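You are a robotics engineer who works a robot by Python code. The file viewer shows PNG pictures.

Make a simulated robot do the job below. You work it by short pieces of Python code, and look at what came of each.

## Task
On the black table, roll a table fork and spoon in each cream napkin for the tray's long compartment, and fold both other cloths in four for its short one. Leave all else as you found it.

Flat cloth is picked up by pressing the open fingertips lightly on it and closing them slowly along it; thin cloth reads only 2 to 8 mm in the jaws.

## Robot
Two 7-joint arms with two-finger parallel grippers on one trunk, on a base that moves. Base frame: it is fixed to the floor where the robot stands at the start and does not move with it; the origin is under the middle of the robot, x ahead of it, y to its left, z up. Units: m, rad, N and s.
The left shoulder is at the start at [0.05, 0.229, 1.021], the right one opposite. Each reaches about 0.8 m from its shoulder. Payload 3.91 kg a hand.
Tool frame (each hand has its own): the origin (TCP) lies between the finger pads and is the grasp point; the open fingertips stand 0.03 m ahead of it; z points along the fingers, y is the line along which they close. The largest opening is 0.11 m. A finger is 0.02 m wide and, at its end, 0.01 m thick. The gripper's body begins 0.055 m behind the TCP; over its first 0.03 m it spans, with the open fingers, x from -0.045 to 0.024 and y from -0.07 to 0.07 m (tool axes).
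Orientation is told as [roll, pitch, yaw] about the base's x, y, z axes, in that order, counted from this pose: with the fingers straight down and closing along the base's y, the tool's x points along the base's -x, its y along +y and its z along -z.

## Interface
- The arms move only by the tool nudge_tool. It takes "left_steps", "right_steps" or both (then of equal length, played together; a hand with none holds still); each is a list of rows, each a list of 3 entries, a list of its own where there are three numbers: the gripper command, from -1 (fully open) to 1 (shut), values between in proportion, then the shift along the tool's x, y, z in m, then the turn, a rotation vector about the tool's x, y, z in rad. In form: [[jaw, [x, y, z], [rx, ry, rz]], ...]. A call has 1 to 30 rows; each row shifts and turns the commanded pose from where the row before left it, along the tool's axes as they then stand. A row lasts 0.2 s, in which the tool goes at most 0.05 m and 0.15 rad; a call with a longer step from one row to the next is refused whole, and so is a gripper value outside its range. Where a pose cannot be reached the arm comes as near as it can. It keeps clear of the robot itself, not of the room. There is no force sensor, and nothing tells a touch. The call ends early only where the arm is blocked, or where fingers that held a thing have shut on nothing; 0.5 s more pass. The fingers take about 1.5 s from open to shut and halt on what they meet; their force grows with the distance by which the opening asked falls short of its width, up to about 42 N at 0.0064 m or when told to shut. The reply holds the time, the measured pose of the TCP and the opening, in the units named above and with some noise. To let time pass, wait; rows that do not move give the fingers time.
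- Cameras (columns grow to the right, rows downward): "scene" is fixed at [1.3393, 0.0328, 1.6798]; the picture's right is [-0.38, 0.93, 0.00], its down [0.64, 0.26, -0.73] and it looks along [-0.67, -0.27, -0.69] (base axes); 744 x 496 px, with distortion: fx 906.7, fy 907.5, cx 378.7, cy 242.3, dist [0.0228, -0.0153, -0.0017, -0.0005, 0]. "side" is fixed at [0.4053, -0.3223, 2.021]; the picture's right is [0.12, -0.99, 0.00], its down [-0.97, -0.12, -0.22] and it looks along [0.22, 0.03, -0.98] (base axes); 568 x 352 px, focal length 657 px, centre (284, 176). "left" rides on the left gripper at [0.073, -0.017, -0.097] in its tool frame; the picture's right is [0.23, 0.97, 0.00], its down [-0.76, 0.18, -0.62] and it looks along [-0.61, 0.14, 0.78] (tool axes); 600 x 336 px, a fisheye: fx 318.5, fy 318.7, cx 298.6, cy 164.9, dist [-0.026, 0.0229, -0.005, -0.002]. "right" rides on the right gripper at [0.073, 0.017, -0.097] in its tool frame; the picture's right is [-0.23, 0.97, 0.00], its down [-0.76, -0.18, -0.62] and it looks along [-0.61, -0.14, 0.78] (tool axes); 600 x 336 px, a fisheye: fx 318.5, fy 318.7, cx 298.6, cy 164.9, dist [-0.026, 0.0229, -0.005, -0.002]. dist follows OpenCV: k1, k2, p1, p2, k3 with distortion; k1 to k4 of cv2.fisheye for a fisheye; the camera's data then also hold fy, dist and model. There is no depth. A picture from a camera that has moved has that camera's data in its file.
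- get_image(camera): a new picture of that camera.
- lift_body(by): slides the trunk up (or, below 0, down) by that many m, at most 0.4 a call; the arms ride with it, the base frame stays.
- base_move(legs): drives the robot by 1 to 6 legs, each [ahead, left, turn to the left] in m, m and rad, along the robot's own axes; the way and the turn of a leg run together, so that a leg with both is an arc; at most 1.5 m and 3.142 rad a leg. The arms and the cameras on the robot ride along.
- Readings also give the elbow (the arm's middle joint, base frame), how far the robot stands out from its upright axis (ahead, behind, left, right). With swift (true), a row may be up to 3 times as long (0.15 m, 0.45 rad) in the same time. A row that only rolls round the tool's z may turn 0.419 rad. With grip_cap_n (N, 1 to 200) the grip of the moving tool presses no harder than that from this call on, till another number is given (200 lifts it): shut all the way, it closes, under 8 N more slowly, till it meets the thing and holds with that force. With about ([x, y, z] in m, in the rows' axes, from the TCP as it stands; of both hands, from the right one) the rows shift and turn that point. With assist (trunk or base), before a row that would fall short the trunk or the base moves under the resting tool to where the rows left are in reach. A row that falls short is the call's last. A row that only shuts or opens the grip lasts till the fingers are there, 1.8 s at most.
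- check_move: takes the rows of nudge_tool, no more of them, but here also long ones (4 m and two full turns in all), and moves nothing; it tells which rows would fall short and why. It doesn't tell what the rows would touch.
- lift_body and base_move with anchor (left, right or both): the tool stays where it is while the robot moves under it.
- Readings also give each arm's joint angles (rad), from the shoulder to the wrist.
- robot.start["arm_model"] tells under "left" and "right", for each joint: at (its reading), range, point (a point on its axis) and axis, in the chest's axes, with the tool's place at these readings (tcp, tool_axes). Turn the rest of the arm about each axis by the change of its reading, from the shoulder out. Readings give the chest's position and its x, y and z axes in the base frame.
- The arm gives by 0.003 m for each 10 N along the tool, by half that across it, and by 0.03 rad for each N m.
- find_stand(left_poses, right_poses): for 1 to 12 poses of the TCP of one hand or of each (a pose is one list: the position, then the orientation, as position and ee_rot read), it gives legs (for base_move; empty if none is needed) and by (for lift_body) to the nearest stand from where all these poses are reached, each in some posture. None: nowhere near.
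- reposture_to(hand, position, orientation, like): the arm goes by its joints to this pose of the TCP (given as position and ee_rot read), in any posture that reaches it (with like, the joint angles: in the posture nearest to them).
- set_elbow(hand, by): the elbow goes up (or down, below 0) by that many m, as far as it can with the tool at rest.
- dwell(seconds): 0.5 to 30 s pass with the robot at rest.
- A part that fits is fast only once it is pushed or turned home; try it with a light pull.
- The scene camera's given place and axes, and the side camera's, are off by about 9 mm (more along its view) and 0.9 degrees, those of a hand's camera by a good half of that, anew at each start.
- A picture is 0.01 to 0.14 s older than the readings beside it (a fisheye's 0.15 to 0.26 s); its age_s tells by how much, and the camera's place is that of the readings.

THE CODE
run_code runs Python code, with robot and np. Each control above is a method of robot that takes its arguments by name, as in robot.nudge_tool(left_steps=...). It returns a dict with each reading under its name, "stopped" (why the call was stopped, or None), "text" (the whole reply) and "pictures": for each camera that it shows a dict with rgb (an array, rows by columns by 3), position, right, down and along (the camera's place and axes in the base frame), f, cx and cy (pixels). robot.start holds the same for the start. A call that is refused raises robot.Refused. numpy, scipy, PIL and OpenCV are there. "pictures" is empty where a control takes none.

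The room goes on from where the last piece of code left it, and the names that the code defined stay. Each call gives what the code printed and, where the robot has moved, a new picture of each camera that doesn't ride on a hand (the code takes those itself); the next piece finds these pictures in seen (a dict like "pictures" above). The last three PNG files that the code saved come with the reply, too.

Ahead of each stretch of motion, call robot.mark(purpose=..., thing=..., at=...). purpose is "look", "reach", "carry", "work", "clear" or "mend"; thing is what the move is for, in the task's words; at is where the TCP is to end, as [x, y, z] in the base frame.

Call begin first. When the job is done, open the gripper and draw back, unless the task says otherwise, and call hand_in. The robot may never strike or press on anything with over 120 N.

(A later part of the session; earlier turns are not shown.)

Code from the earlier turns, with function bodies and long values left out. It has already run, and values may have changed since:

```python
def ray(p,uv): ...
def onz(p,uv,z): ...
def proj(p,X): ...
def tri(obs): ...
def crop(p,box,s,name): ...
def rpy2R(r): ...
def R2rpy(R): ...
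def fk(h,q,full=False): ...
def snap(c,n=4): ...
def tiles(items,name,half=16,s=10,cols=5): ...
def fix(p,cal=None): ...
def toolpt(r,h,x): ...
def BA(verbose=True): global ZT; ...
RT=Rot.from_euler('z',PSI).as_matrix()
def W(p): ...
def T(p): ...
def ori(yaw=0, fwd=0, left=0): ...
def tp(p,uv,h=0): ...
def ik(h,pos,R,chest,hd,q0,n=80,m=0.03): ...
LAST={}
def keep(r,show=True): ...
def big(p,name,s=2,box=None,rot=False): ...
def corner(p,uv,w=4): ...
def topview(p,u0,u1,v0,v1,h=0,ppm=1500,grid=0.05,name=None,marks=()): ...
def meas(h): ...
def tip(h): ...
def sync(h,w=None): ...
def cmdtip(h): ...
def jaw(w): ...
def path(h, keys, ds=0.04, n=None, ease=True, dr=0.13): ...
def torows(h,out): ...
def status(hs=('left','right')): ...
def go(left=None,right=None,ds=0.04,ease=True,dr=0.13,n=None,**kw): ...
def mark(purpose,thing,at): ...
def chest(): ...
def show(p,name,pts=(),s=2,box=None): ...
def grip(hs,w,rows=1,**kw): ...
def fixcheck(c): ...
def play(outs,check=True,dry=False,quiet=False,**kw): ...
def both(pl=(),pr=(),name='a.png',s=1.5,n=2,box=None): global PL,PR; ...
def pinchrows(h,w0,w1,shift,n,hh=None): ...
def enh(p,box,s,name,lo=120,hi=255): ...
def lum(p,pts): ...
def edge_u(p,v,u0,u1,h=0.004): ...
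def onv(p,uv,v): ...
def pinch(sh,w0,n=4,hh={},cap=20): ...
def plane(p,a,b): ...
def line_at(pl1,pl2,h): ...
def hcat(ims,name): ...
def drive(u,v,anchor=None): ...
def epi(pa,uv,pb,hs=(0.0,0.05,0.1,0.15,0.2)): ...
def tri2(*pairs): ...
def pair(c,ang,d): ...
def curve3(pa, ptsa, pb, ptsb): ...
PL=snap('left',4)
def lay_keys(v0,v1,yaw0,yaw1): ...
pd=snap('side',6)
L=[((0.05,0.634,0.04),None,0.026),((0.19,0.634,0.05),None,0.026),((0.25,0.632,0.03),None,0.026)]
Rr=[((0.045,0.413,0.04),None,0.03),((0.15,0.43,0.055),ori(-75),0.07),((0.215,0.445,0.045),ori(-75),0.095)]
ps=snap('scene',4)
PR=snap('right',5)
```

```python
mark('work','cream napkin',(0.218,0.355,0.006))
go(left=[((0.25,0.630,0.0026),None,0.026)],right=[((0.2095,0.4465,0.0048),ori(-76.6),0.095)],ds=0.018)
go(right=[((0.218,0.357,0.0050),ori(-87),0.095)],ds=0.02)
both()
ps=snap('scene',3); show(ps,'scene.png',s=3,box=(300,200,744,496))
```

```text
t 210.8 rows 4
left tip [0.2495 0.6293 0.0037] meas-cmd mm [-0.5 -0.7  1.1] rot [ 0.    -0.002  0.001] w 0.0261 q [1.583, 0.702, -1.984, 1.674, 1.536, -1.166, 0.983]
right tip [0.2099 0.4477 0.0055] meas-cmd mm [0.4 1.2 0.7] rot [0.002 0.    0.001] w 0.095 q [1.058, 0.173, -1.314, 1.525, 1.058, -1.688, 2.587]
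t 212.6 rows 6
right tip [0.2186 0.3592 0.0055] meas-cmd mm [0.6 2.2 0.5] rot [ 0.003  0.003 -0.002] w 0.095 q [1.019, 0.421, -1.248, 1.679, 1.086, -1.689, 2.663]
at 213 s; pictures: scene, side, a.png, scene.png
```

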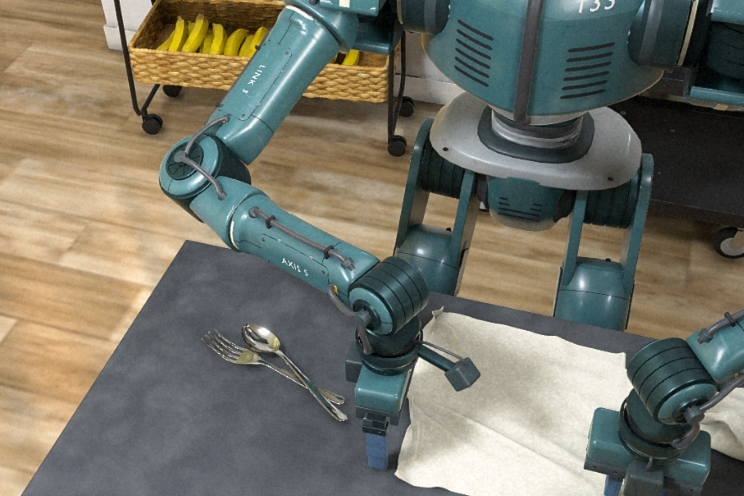

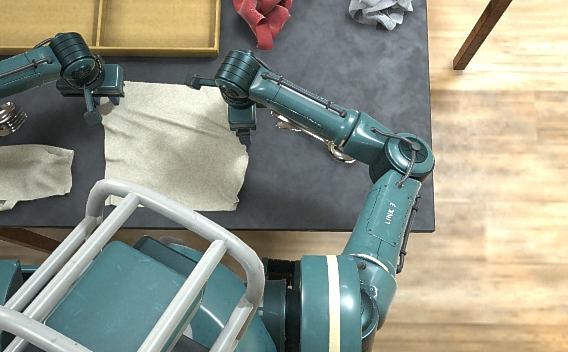

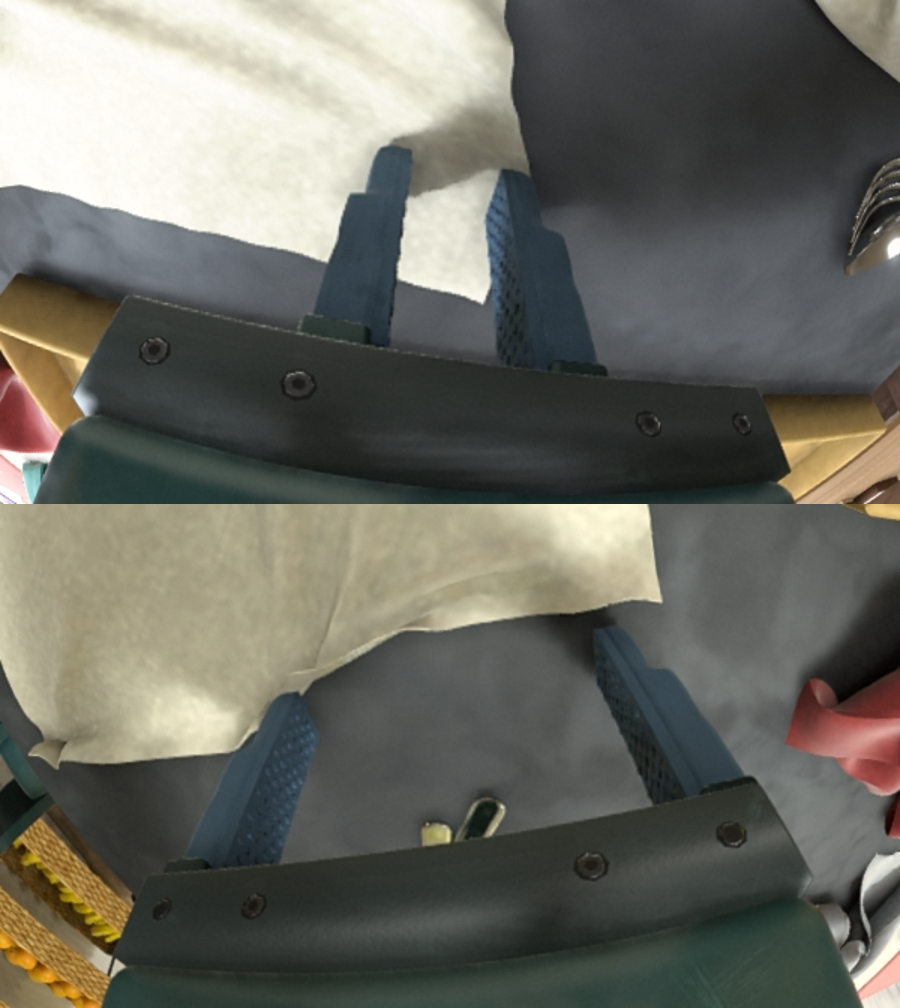

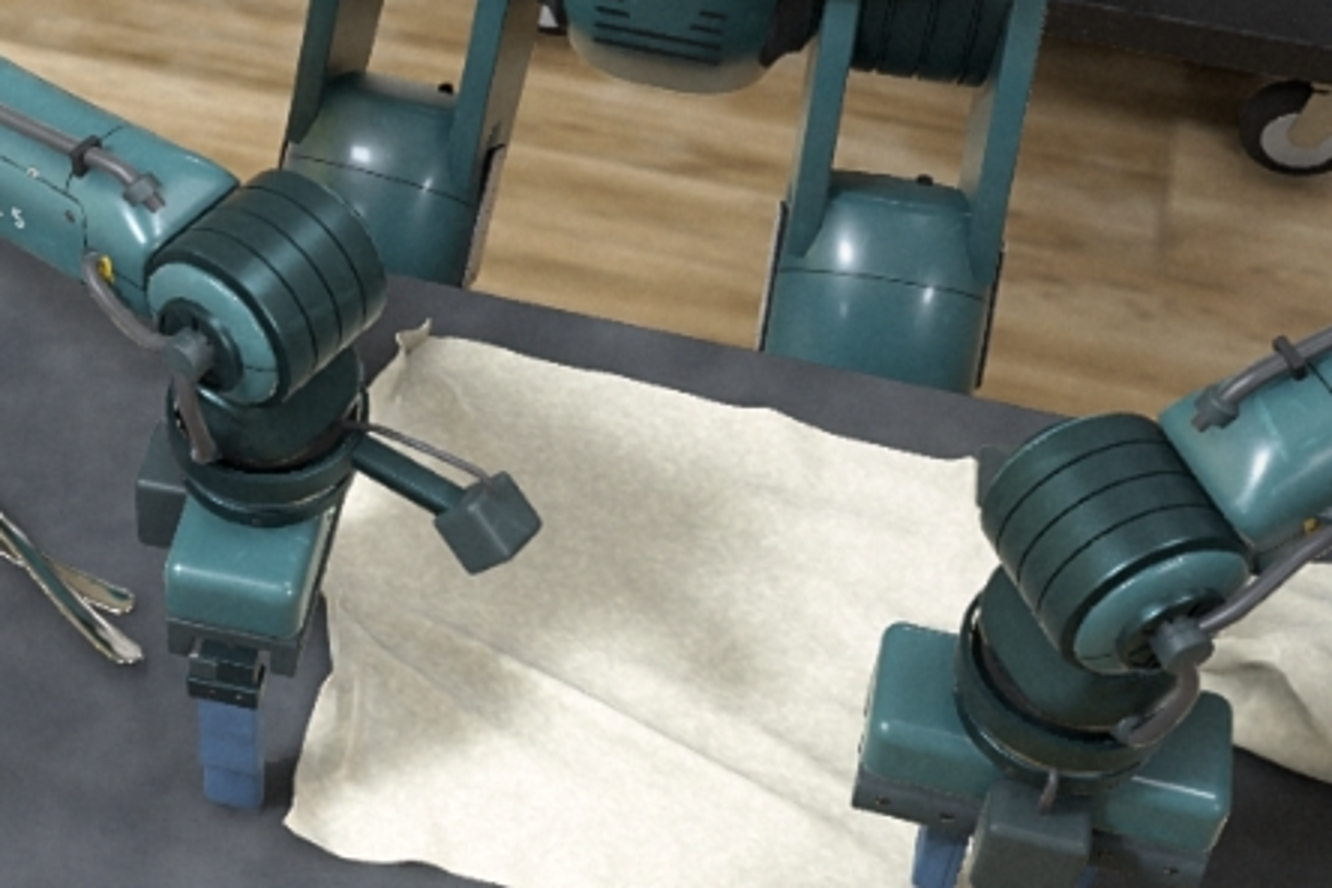

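```python
ps=snap('scene',6)
S=lambda x,y:(190+x/7,300+y/7)
# earlier unobstructed side picture is not kept; use pd (t=207) where the necks were visible
show(pd,'side.png',s=9,box=(260,100,390,170))
show(ps,'scene.png',s=7,box=(190,300,370,440))
```

```text
at 213 s; pictures: side.png, scene.png
```

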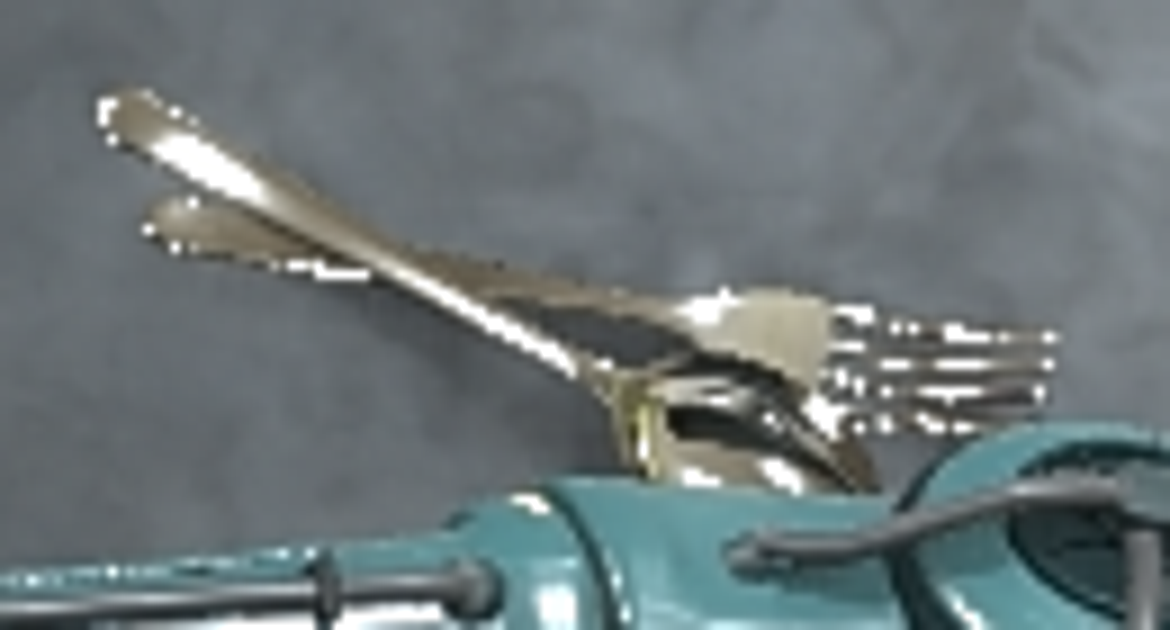

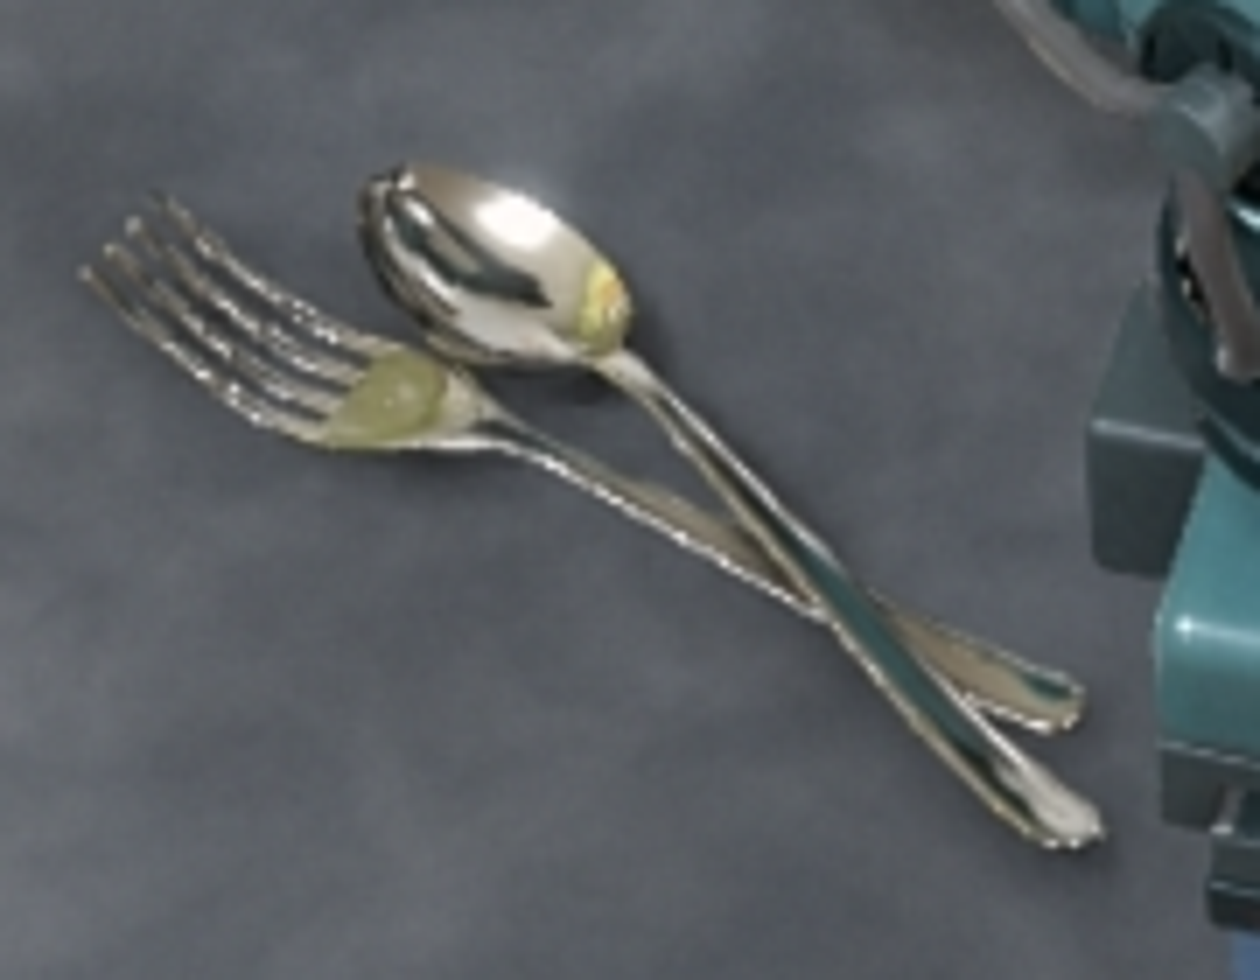

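```python
D=lambda x,y:(260+x/9,100+y/9)
print('spoon'); SP=curve3(ps,[S(622,364),S(680,430),S(745,505),S(850,610),S(960,725),S(1095,835)],pd,[D(98,108),D(200,160),D(330,240),D(450,300),D(590,378),D(640,405)])
print('fork'); FK=curve3(ps,[S(500,428),S(590,476),S(700,535),S(1078,712)],pd,[D(140,222),D(330,250),D(520,286),D(670,312),D(720,320)])
print(tri2((ps,S(122,235)),(pd,D(1050,378))))
```

```text
spoon
[0.1634 0.2023 0.0155] 0.0
[0.172  0.2159 0.0124] 0.0
[0.1818 0.2313 0.0092] 0.0001
[0.1949 0.2545 0.005 ] 0.0
[0.2106 0.2794 0.0028] 0.0
[0.226  0.3081 0.0039] 0.0
fork
[0.1797 0.1857 0.0117] 0.0
[0.1834 0.2035 0.0093] 0.0
[0.188  0.2249 0.0063] 0.0001
[0.2014 0.2971 0.0009] 0.0
(array([0.1637, 0.1081, 0.0195]), [0.0008, 0.0008])
at 213 s; pictures: none, as the robot has not moved
```

```python
a=np.radians(59.4); G=np.array([0.1634,0.2023])+0.014*np.array([np.cos(a),np.sin(a)])
print(G)
Rr=[((0.217,0.352,0.04),ori(-88),0.08),((0.19,0.27,0.065),ori(-108),0.04),((G[0],G[1],0.045),ori(-120.6),0.018)]
L=[((0.25,0.63,0.04),ori(-5),0.026),((0.22,0.56,0.08),ori(-70),0.026)]
c=go(left=L,right=Rr,dry=True)
c=go(right=Rr+[((G[0],G[1],0.0125),None,None),((0.2,0.15,0.07),ori(-100),None),((0.2,0.47,0.02),ori(-90),None)],dry=True)
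c=go(left=L+[((0.19,0.3,0.06),ori(-95),None),((0.1835,0.204,0.004),ori(-101),None)],dry=True)
```

```text
[0.1705 0.2144]
11 every row is in reach
29 every row is in reach
21 left hand would fall short: row 15, 16, 17, 18, 19, 20, 21 (row 15: the arm would meet the other arm; short by 0.03 m and 0.035 rad; no clear posture reaches the last pose from here; it does with the base 0.0 m ahead and -0.1 to the left and the trunk moved by -0.3; with assist the robot looks for a place from which the rows are in reach)
at 213 s; pictures: scene, side
```

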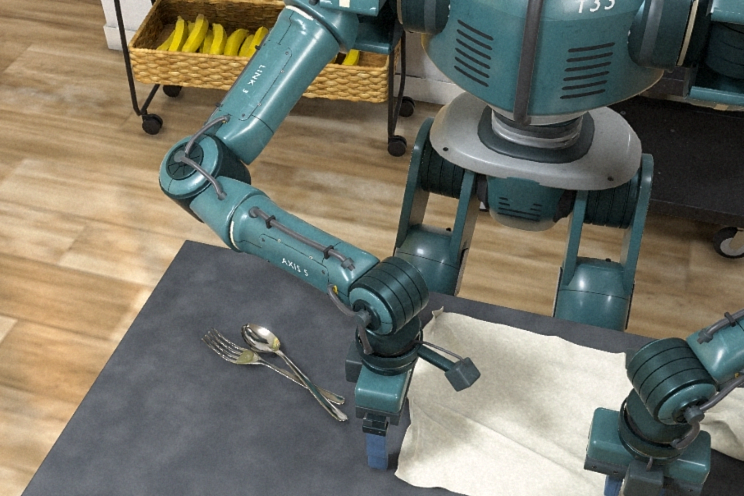

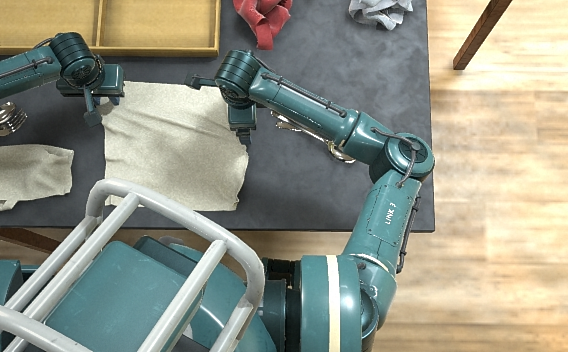

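```python
mark('reach','table spoon',(G[0],G[1],0.0125))
go(left=L,right=Rr)
PR=snap('right',4); ps=snap('scene',3); pd=snap('side',3)
show(PR,'a.png',s=2.2)
b=topview(pd,0.0,0.36,0.05,0.72,h=0.002,ppm=1800,grid=0.05,name='b.png')
b=topview(ps,0.0,0.30,0.05,0.72,h=0.002,ppm=1800,grid=0.05,name='c.png')
```

```text
t 215.3 rows 11
left tip [0.2197 0.5595 0.0798] meas-cmd mm [-0.3 -0.5 -0.2] rot [-0.004 -0.001  0.003] w 0.0261 q [1.707, 0.609, -1.887, 1.827, 1.62, -1.311, -0.023]
right tip [0.1711 0.2138 0.0434] meas-cmd mm [ 0.6 -0.5 -1.6] rot [ 0.003 -0.002 -0.001] w 0.0436 q [0.641, 0.752, -0.707, 2.047, 1.037, -1.93, 3.007]
at 216 s; pictures: scene, side, a.png, b.png, c.png
```

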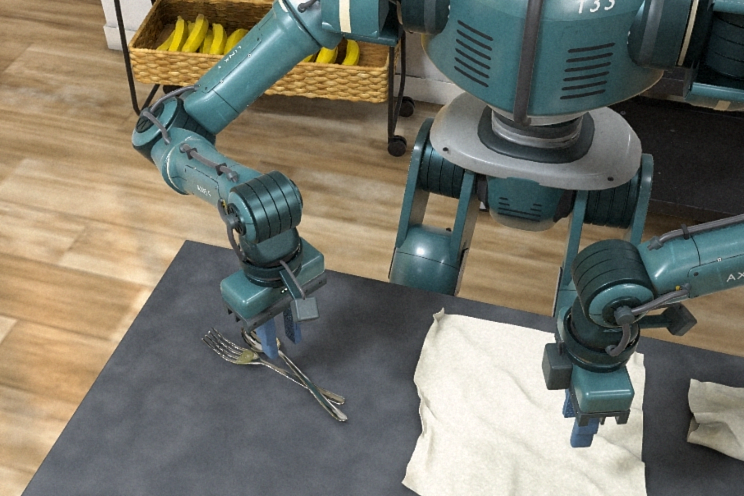

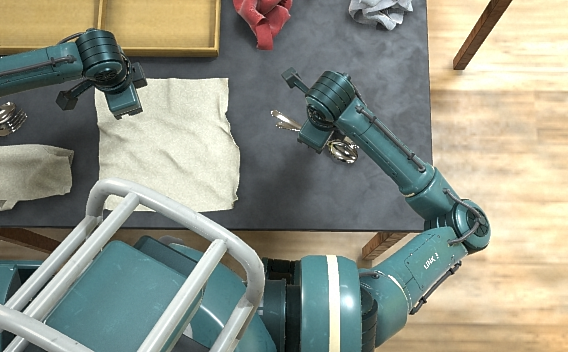

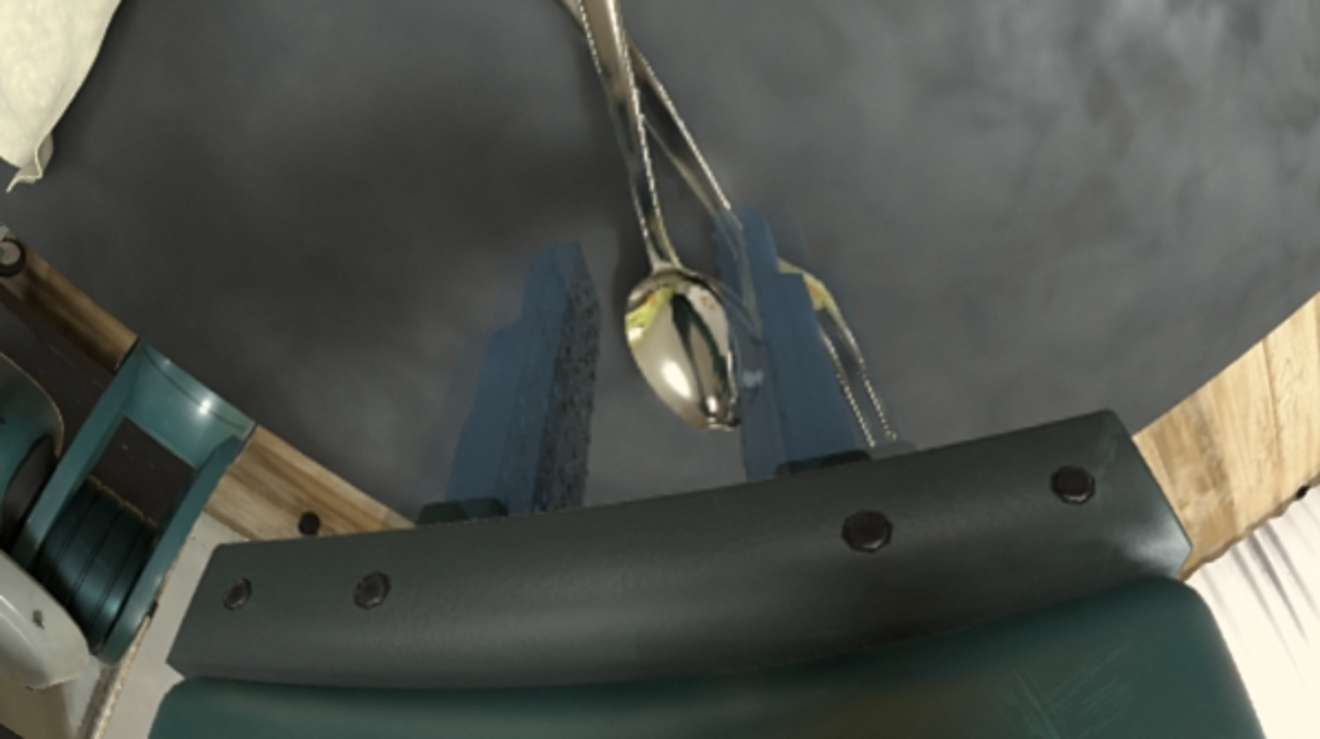

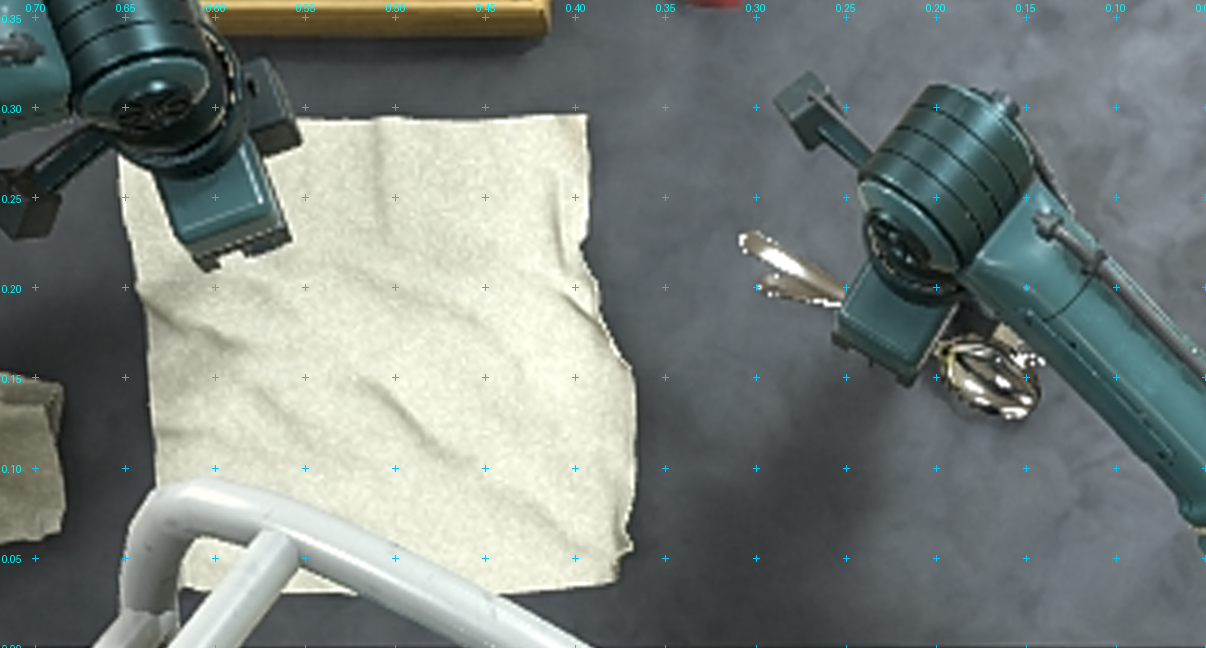

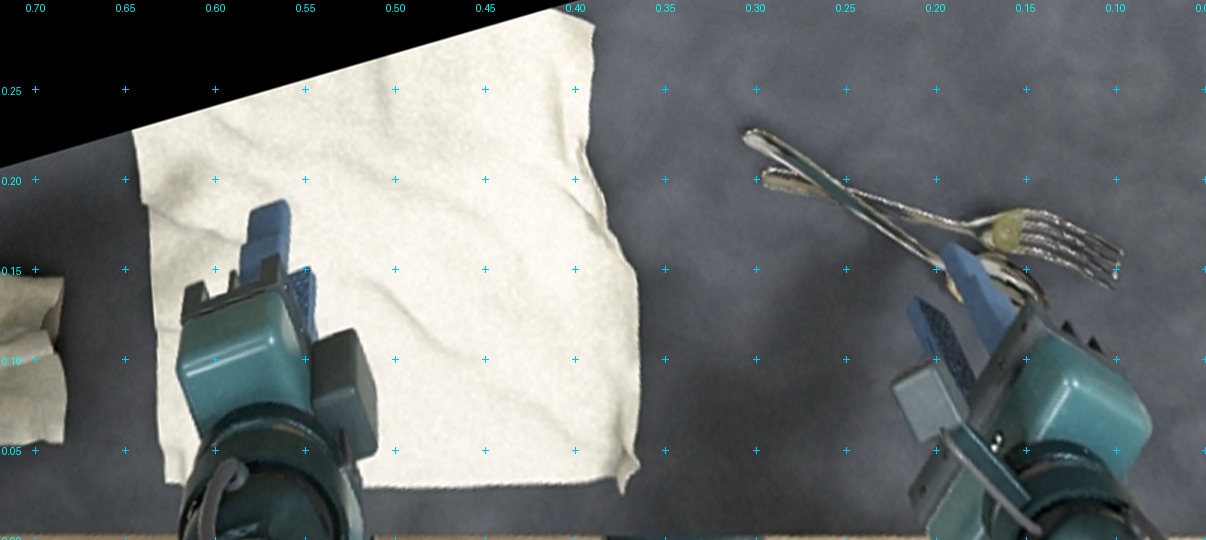

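```python
PR=snap('right',5); status(['right'])
show(PR,'a.png',s=5,box=(220,0,420,210))
ps0=ps
a=topview(PR,0.13,0.23,0.16,0.27,h=0.013,ppm=7000,grid=0.01,name='b.png')
```

```text
right tip [0.1711 0.2138 0.0434] meas-cmd mm [ 0.6 -0.5 -1.6] rot [ 0.003 -0.002 -0.001] w 0.0436 q [0.641, 0.752, -0.707, 2.047, 1.037, -1.93, 3.007]
at 216 s; pictures: a.png, b.png
```

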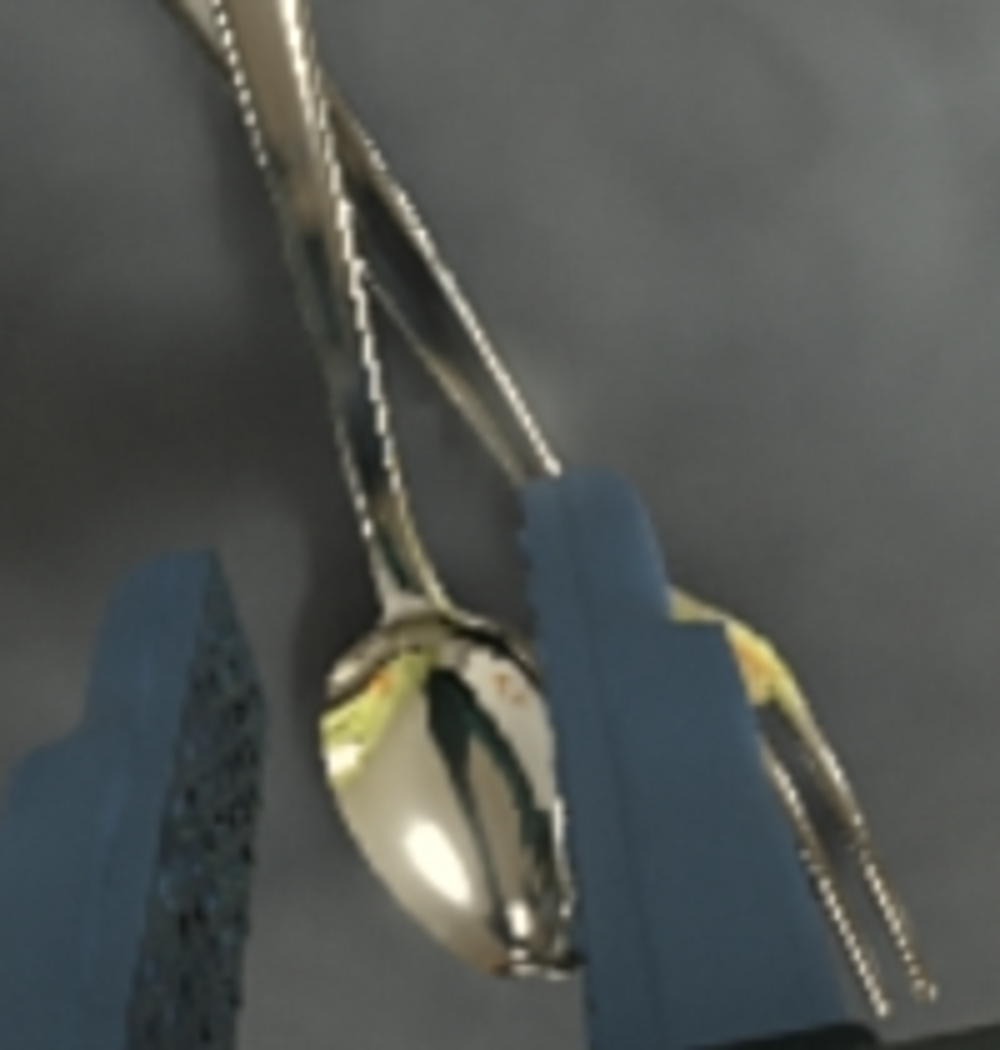

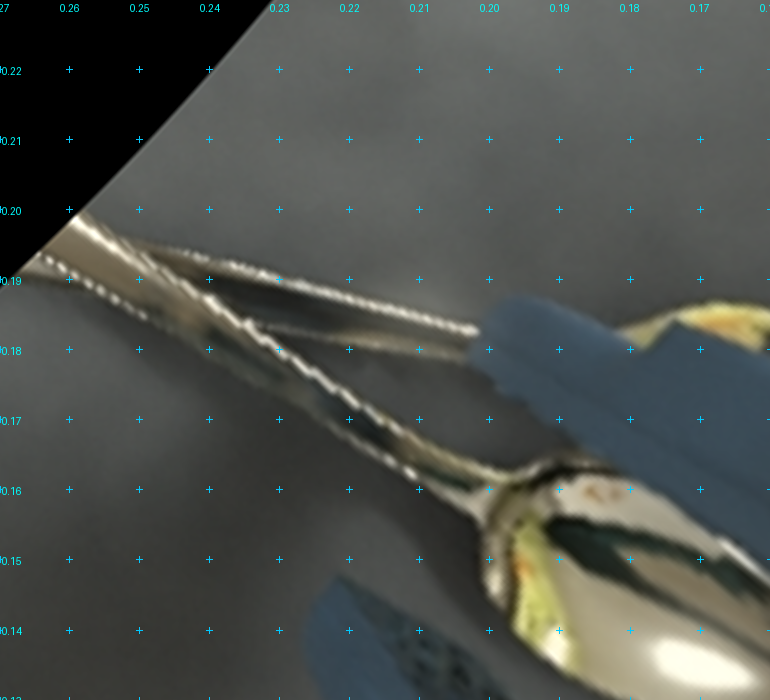

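```python
G=np.array([0.1677,0.2137]); nn=np.array([np.sin(a0:=np.radians(59.4)),-np.cos(a0)])
P=G-0.0025*nn
go(right=[((P[0],P[1],0.0132),None,0.017)],ds=0.015)
pinch({'right':(0.0025*nn[0],0.0025*nn[1],0)},0.017,n=2)
PR=snap('right',3); show(PR,'a.png',s=2)
```

```text
t 217.5 rows 4
right tip [0.1668 0.2158 0.0144] meas-cmd mm [1.3 0.8 1.2] rot [ 0.002 -0.006 -0.004] w 0.0165 q [0.579, 0.756, -0.735, 2.033, 0.976, -1.861, 2.991]
t 218.6 rows 3
right tip [0.1689 0.2141 0.0146] meas-cmd mm [1.2 0.4 1.4] rot [ 0.003 -0.002 -0.006] w 0.0053 q [0.585, 0.754, -0.733, 2.023, 0.979, -1.862, 2.986]
at 219 s; pictures: scene, side, a.png
```

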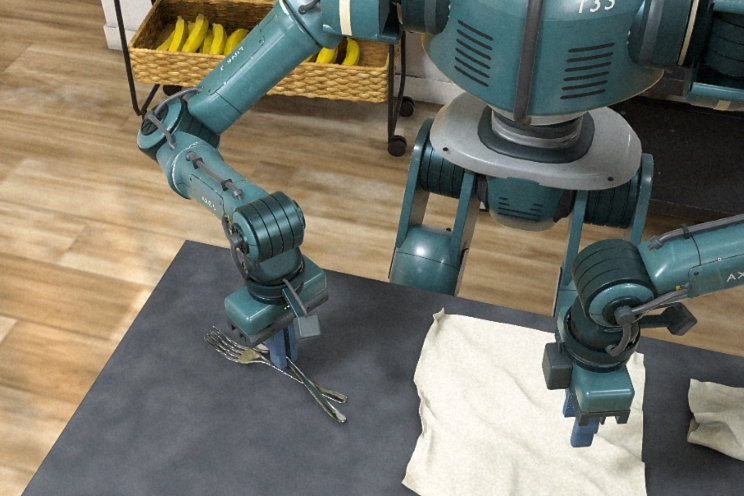

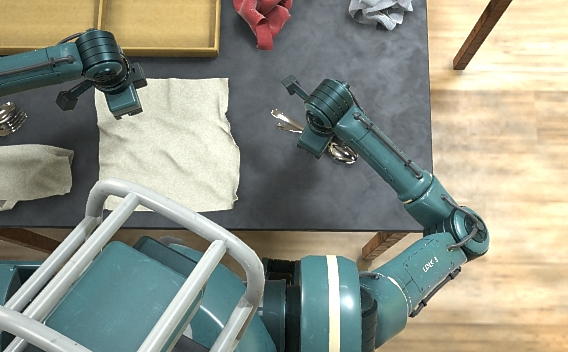

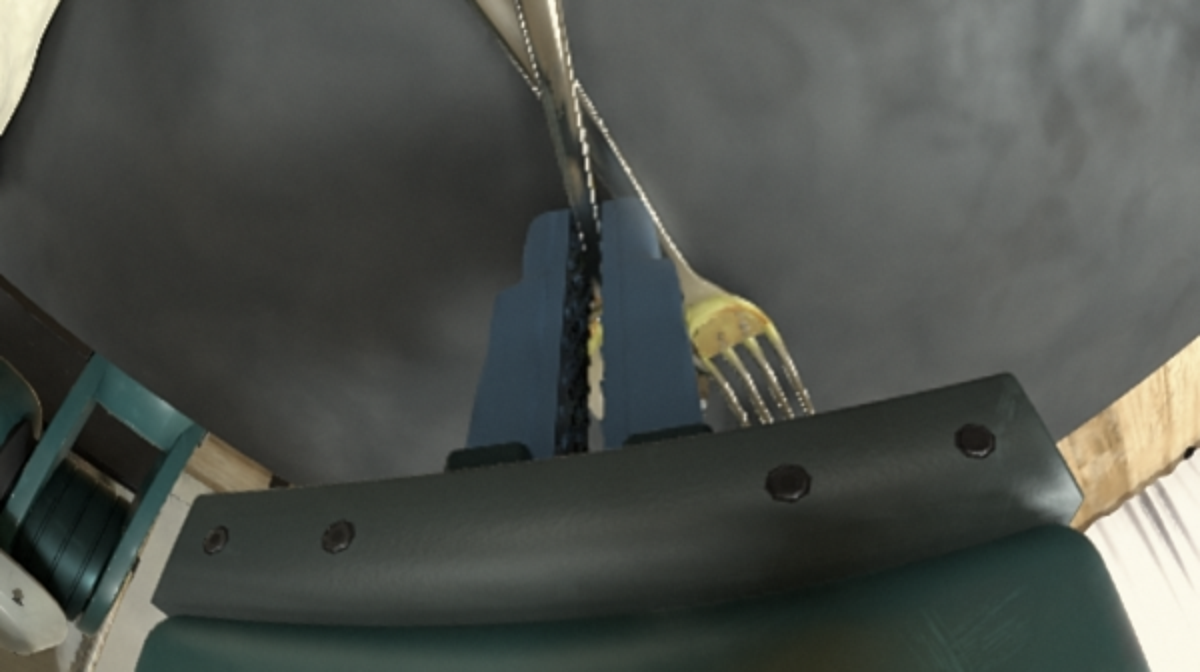

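```python
Rr=[((0.168,0.2125,0.04),None,None),((0.205,0.12,0.06),ori(-108),None),((0.25,0.01,0.06),ori(-95),None)]
L=[((0.21,0.48,0.08),ori(-80),0.026),((0.195,0.33,0.07),ori(-93),0.026),((0.1825,0.206,0.04),ori(-101),0.026)]
c=go(left=L,right=Rr,ds=0.035,dry=True)
```

```text
12 left hand would fall short: row 11, 12 (row 11: joint 2 at its end (1 is at the shoulder); short by 0.01 m and 0.017 rad; no clear posture reaches the last pose from here; it does with the base 0.0 m ahead and -0.1 to the left; with assist the robot looks for a place from which the rows are in reach)
at 219 s; pictures: scene, side
```

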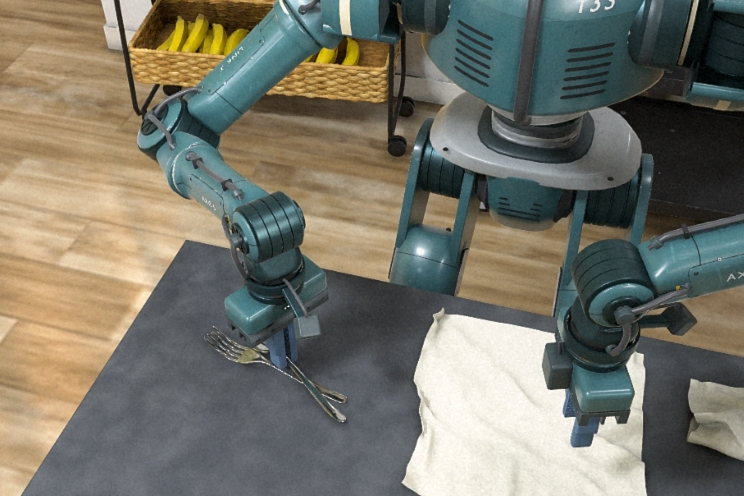

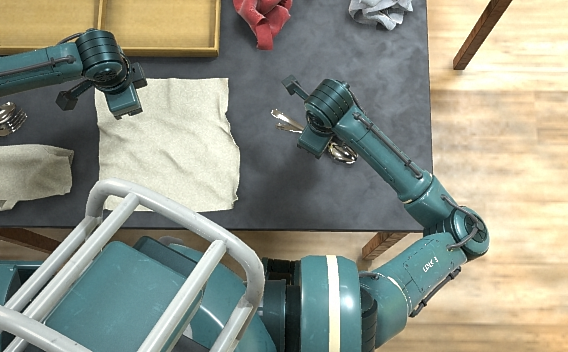

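```python
from scipy.spatial.transform import Rotation as Rot
def lean(R,deg): return R@Rot.from_rotvec([0,np.radians(deg),0]).as_matrix()
L=[((0.21,0.48,0.08),lean(ori(-80),-4),0.026),((0.195,0.33,0.07),lean(ori(-93),-10),0.026),((0.1825,0.208,0.04),lean(ori(-101),-14),0.026)]
print(RT.T@L[-1][1][:,2])
c=go(left=L+[((0.182,0.204,0.005),None,None)],right=Rr,ds=0.035,dry=True)
```

```text
[-0.0462 -0.2375 -0.9703]
13 every row is in reach
at 219 s; pictures: scene, side
```

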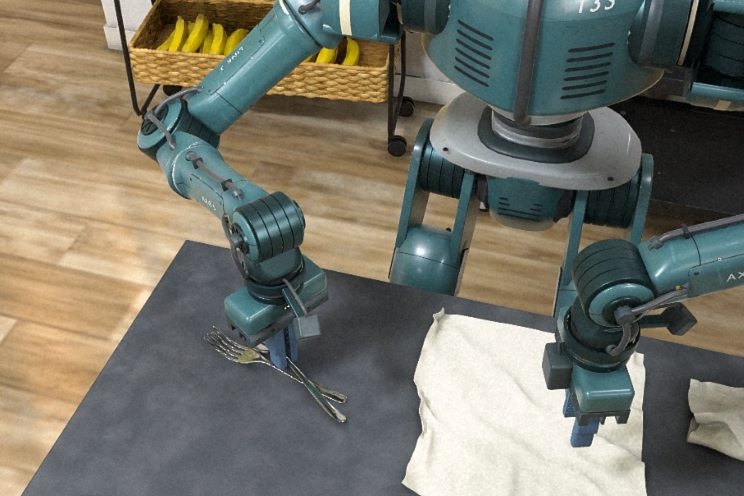

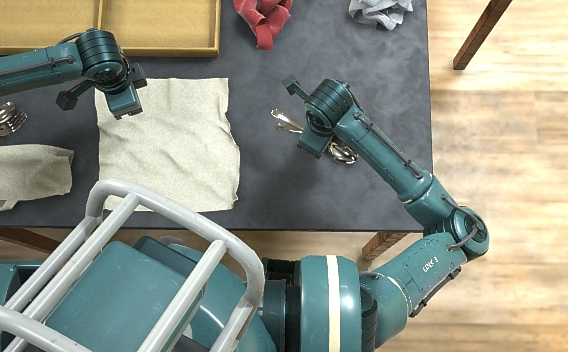

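```python
Rr=[((0.168,0.2125,0.04),None,None),((0.215,0.13,0.05),ori(-108),None),((0.265,0.055,0.045),ori(-95),None)]
mark('reach','table fork',(0.182,0.204,0.005))
go(left=L,right=Rr,ds=0.035)
both(n=3)
a=topview(PL,0.13,0.23,0.14,0.27,h=0.009,ppm=6000,grid=0.01,name='b.png')
```

```text
t 221.5 rows 12
left tip [0.1821 0.2076 0.0402] meas-cmd mm [-0.4 -0.4  0.2] rot [ 0.001 -0.002  0.006] w 0.0261 q [1.45, -0.318, -1.751, 1.045, 1.639, -1.168, -0.407]
right tip [0.2663 0.0558 0.0431] meas-cmd mm [ 1.3  0.8 -1.9] rot [ 0.003  0.002 -0.002] w 0.0056 q [0.798, 0.908, -0.684, 1.522, 1.11, -1.756, 2.021]
at 221 s; pictures: scene, side, a.png, b.png
```

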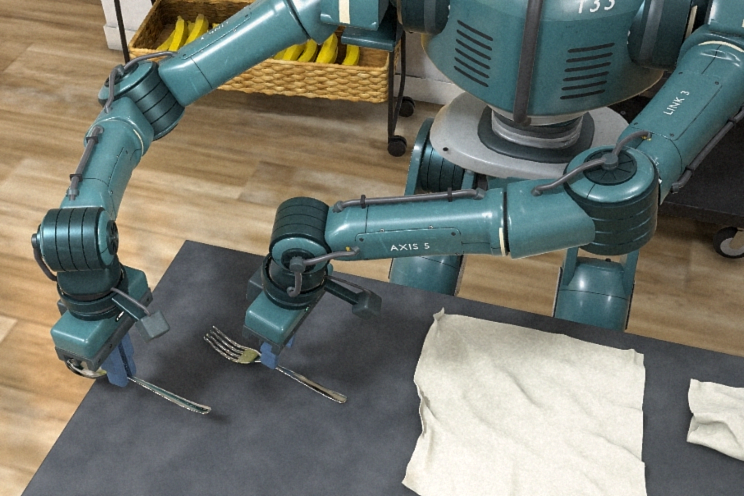

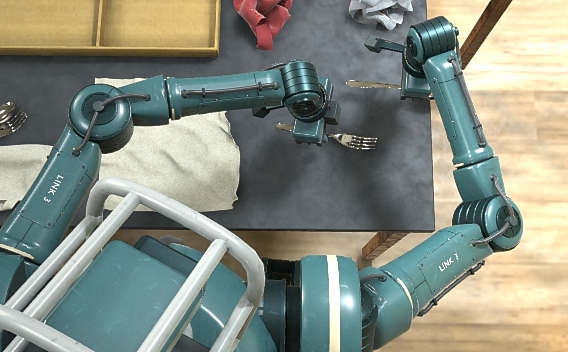

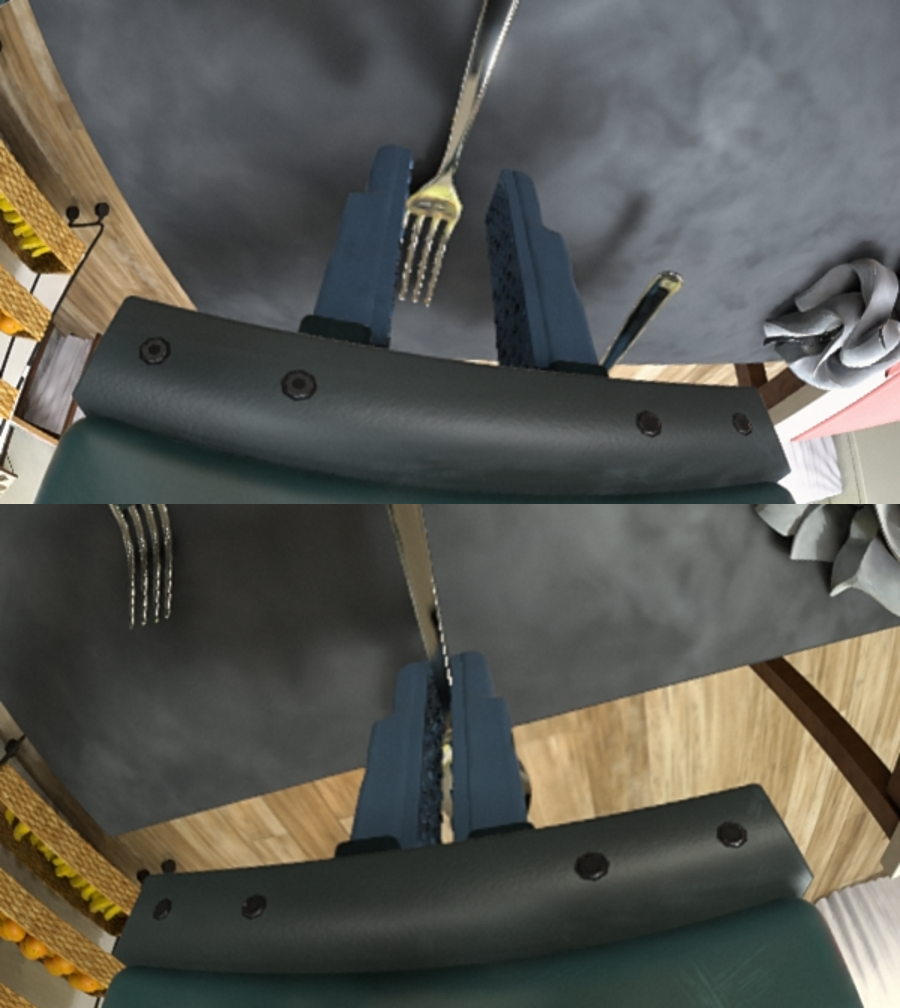

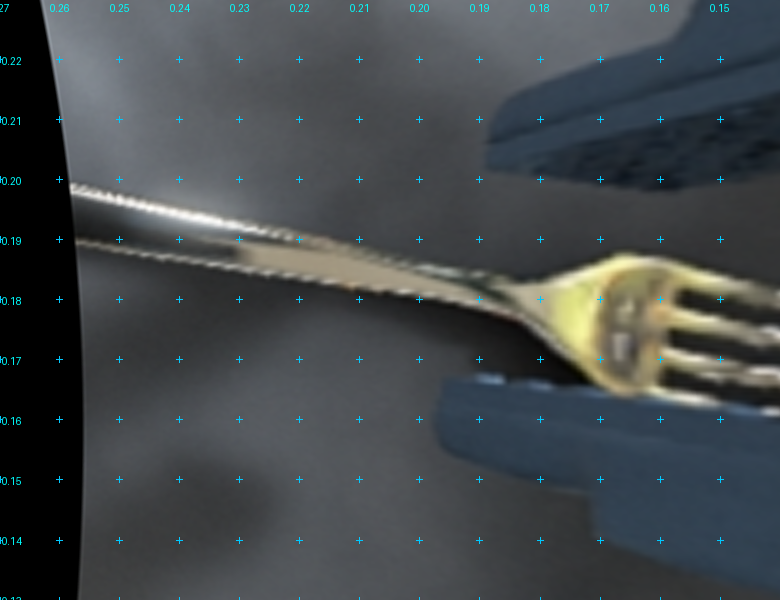

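```python
go(left=[((0.184,0.204,0.0058),None,0.024)],ds=0.016)
pinch({'left':(0,0,0)},0.024,n=2)
assert LAST['left']['opening']>0.003 if isinstance(LAST.get('left'),dict) and 'opening' in LAST['left'] else True
print({k:(v if not isinstance(v,(dict,list,str)) else type(v)) for k,v in LAST.items()})
```

```text
t 222.6 rows 4
left tip [0.1836 0.2036 0.0056] meas-cmd mm [-0.4 -0.4 -0.2] rot [ 0.003 -0.003 -0.003] w 0.0231 q [1.374, -0.353, -1.78, 0.96, 1.606, -1.131, -0.459]
t 224.2 rows 3
left tip [0.1836 0.2035 0.0056] meas-cmd mm [-0.4 -0.5 -0.2] rot [ 0.003 -0.003 -0.003] w 0.0063 q [1.374, -0.353, -1.78, 0.958, 1.606, -1.131, -0.459]
{'stopped': None, 't': 224.2, 'left_position': <class 'list'>, 'left_ee_rot': <class 'list'>, 'left_grip_width': 0.0063, 'left_joint angles': <class 'list'>, 'left_elbow': <class 'list'>, 'right_position': <class 'list'>, 'right_ee_rot': <class 'list'>, 'right_grip_width': 0.0056, 'right_joint angles': <class 'list'>, 'right_elbow': <class 'list'>, 'trunk travel left (down, up)': <class 'list'>, 'robot x, y, heading': <class 'list'>, 'stands out': <class 'list'>, 'chest position': <class 'list'>, 'chest axes': <class 'list'>, 'arm_model': <class 'dict'>, "right joints allow a turn about the tool's z of": <class 'list'>, "left joints allow a turn about the tool's z of": <class 'list'>}
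at 224 s; pictures: scene, side
```

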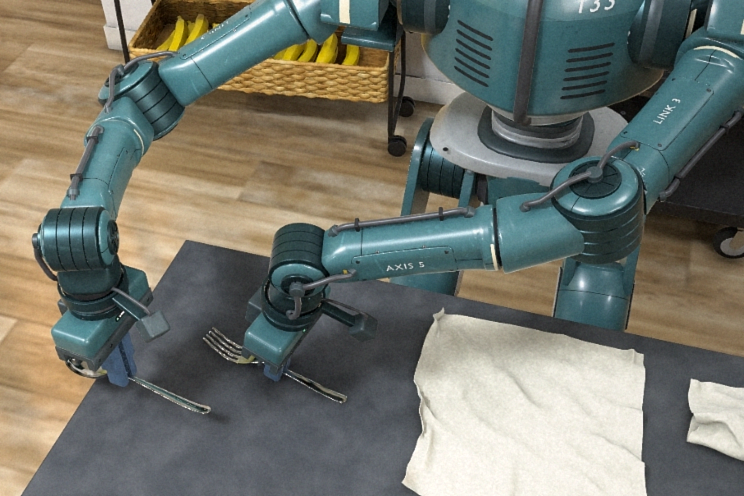

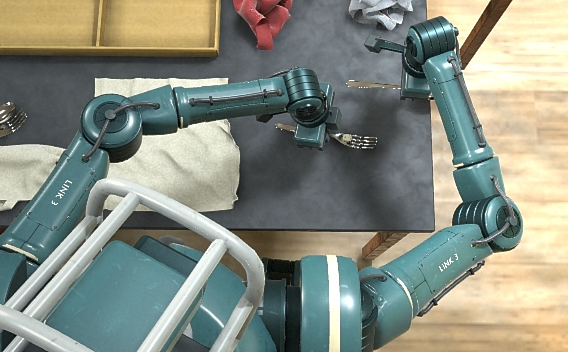

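```python
mark('carry','table fork',(0.209,0.5115,0.008))
L=[((0.186,0.215,0.04),None,None),((0.203,0.42,0.05),lean(ori(-92),-14),None),((0.209,0.508,0.03),lean(ori(-89.8),-14),None),((0.209,0.5115,0.0082),None,None)]
Rr=[((0.235,0.16,0.055),ori(-92),None),((0.212,0.26,0.06),ori(-90),None)]
go(left=L,right=Rr,ds=0.035)
grip(['left'],0.022,quiet=True)
mark('clear','table fork',(0.26,0.70,0.08))
go(left=[((0.209,0.52,0.045),None,0.026),((0.23,0.62,0.08),lean(ori(-55),-7),0.026),((0.265,0.70,0.08),ori(-10),0.026)],ds=0.04)
ps=snap('scene',4); pd=snap('side',4)
b=topview(pd,0.0,0.36,0.15,0.72,h=0.006,ppm=2200,grid=0.05,name='b.png')
b=topview(ps,0.0,0.30,0.15,0.72,h=0.006,ppm=2200,grid=0.05,name='c.png')
```

```text
t 227.1 rows 12
left tip [0.2089 0.5114 0.0074] meas-cmd mm [-0.1 -0.1 -0.8] rot [-0.002 -0.     0.003] w 0.0063 q [1.489, 0.616, -1.874, 1.803, 1.513, -1.016, -0.38]
right tip [0.2126 0.2609 0.0589] meas-cmd mm [ 0.6  0.9 -1.1] rot [ 0.005  0.005 -0.001] w 0.0056 q [0.949, 0.67, -1.002, 1.869, 1.155, -1.834, 2.573]
t 230.9 rows 13
left tip [0.2641 0.6995 0.0798] meas-cmd mm [-0.9 -0.5 -0.2] rot [ 0.     0.002 -0.002] w 0.0264 q [1.698, 0.885, -1.892, 1.674, 1.632, -1.344, 0.597]
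at 231 s; pictures: scene, side, b.png, c.png
```

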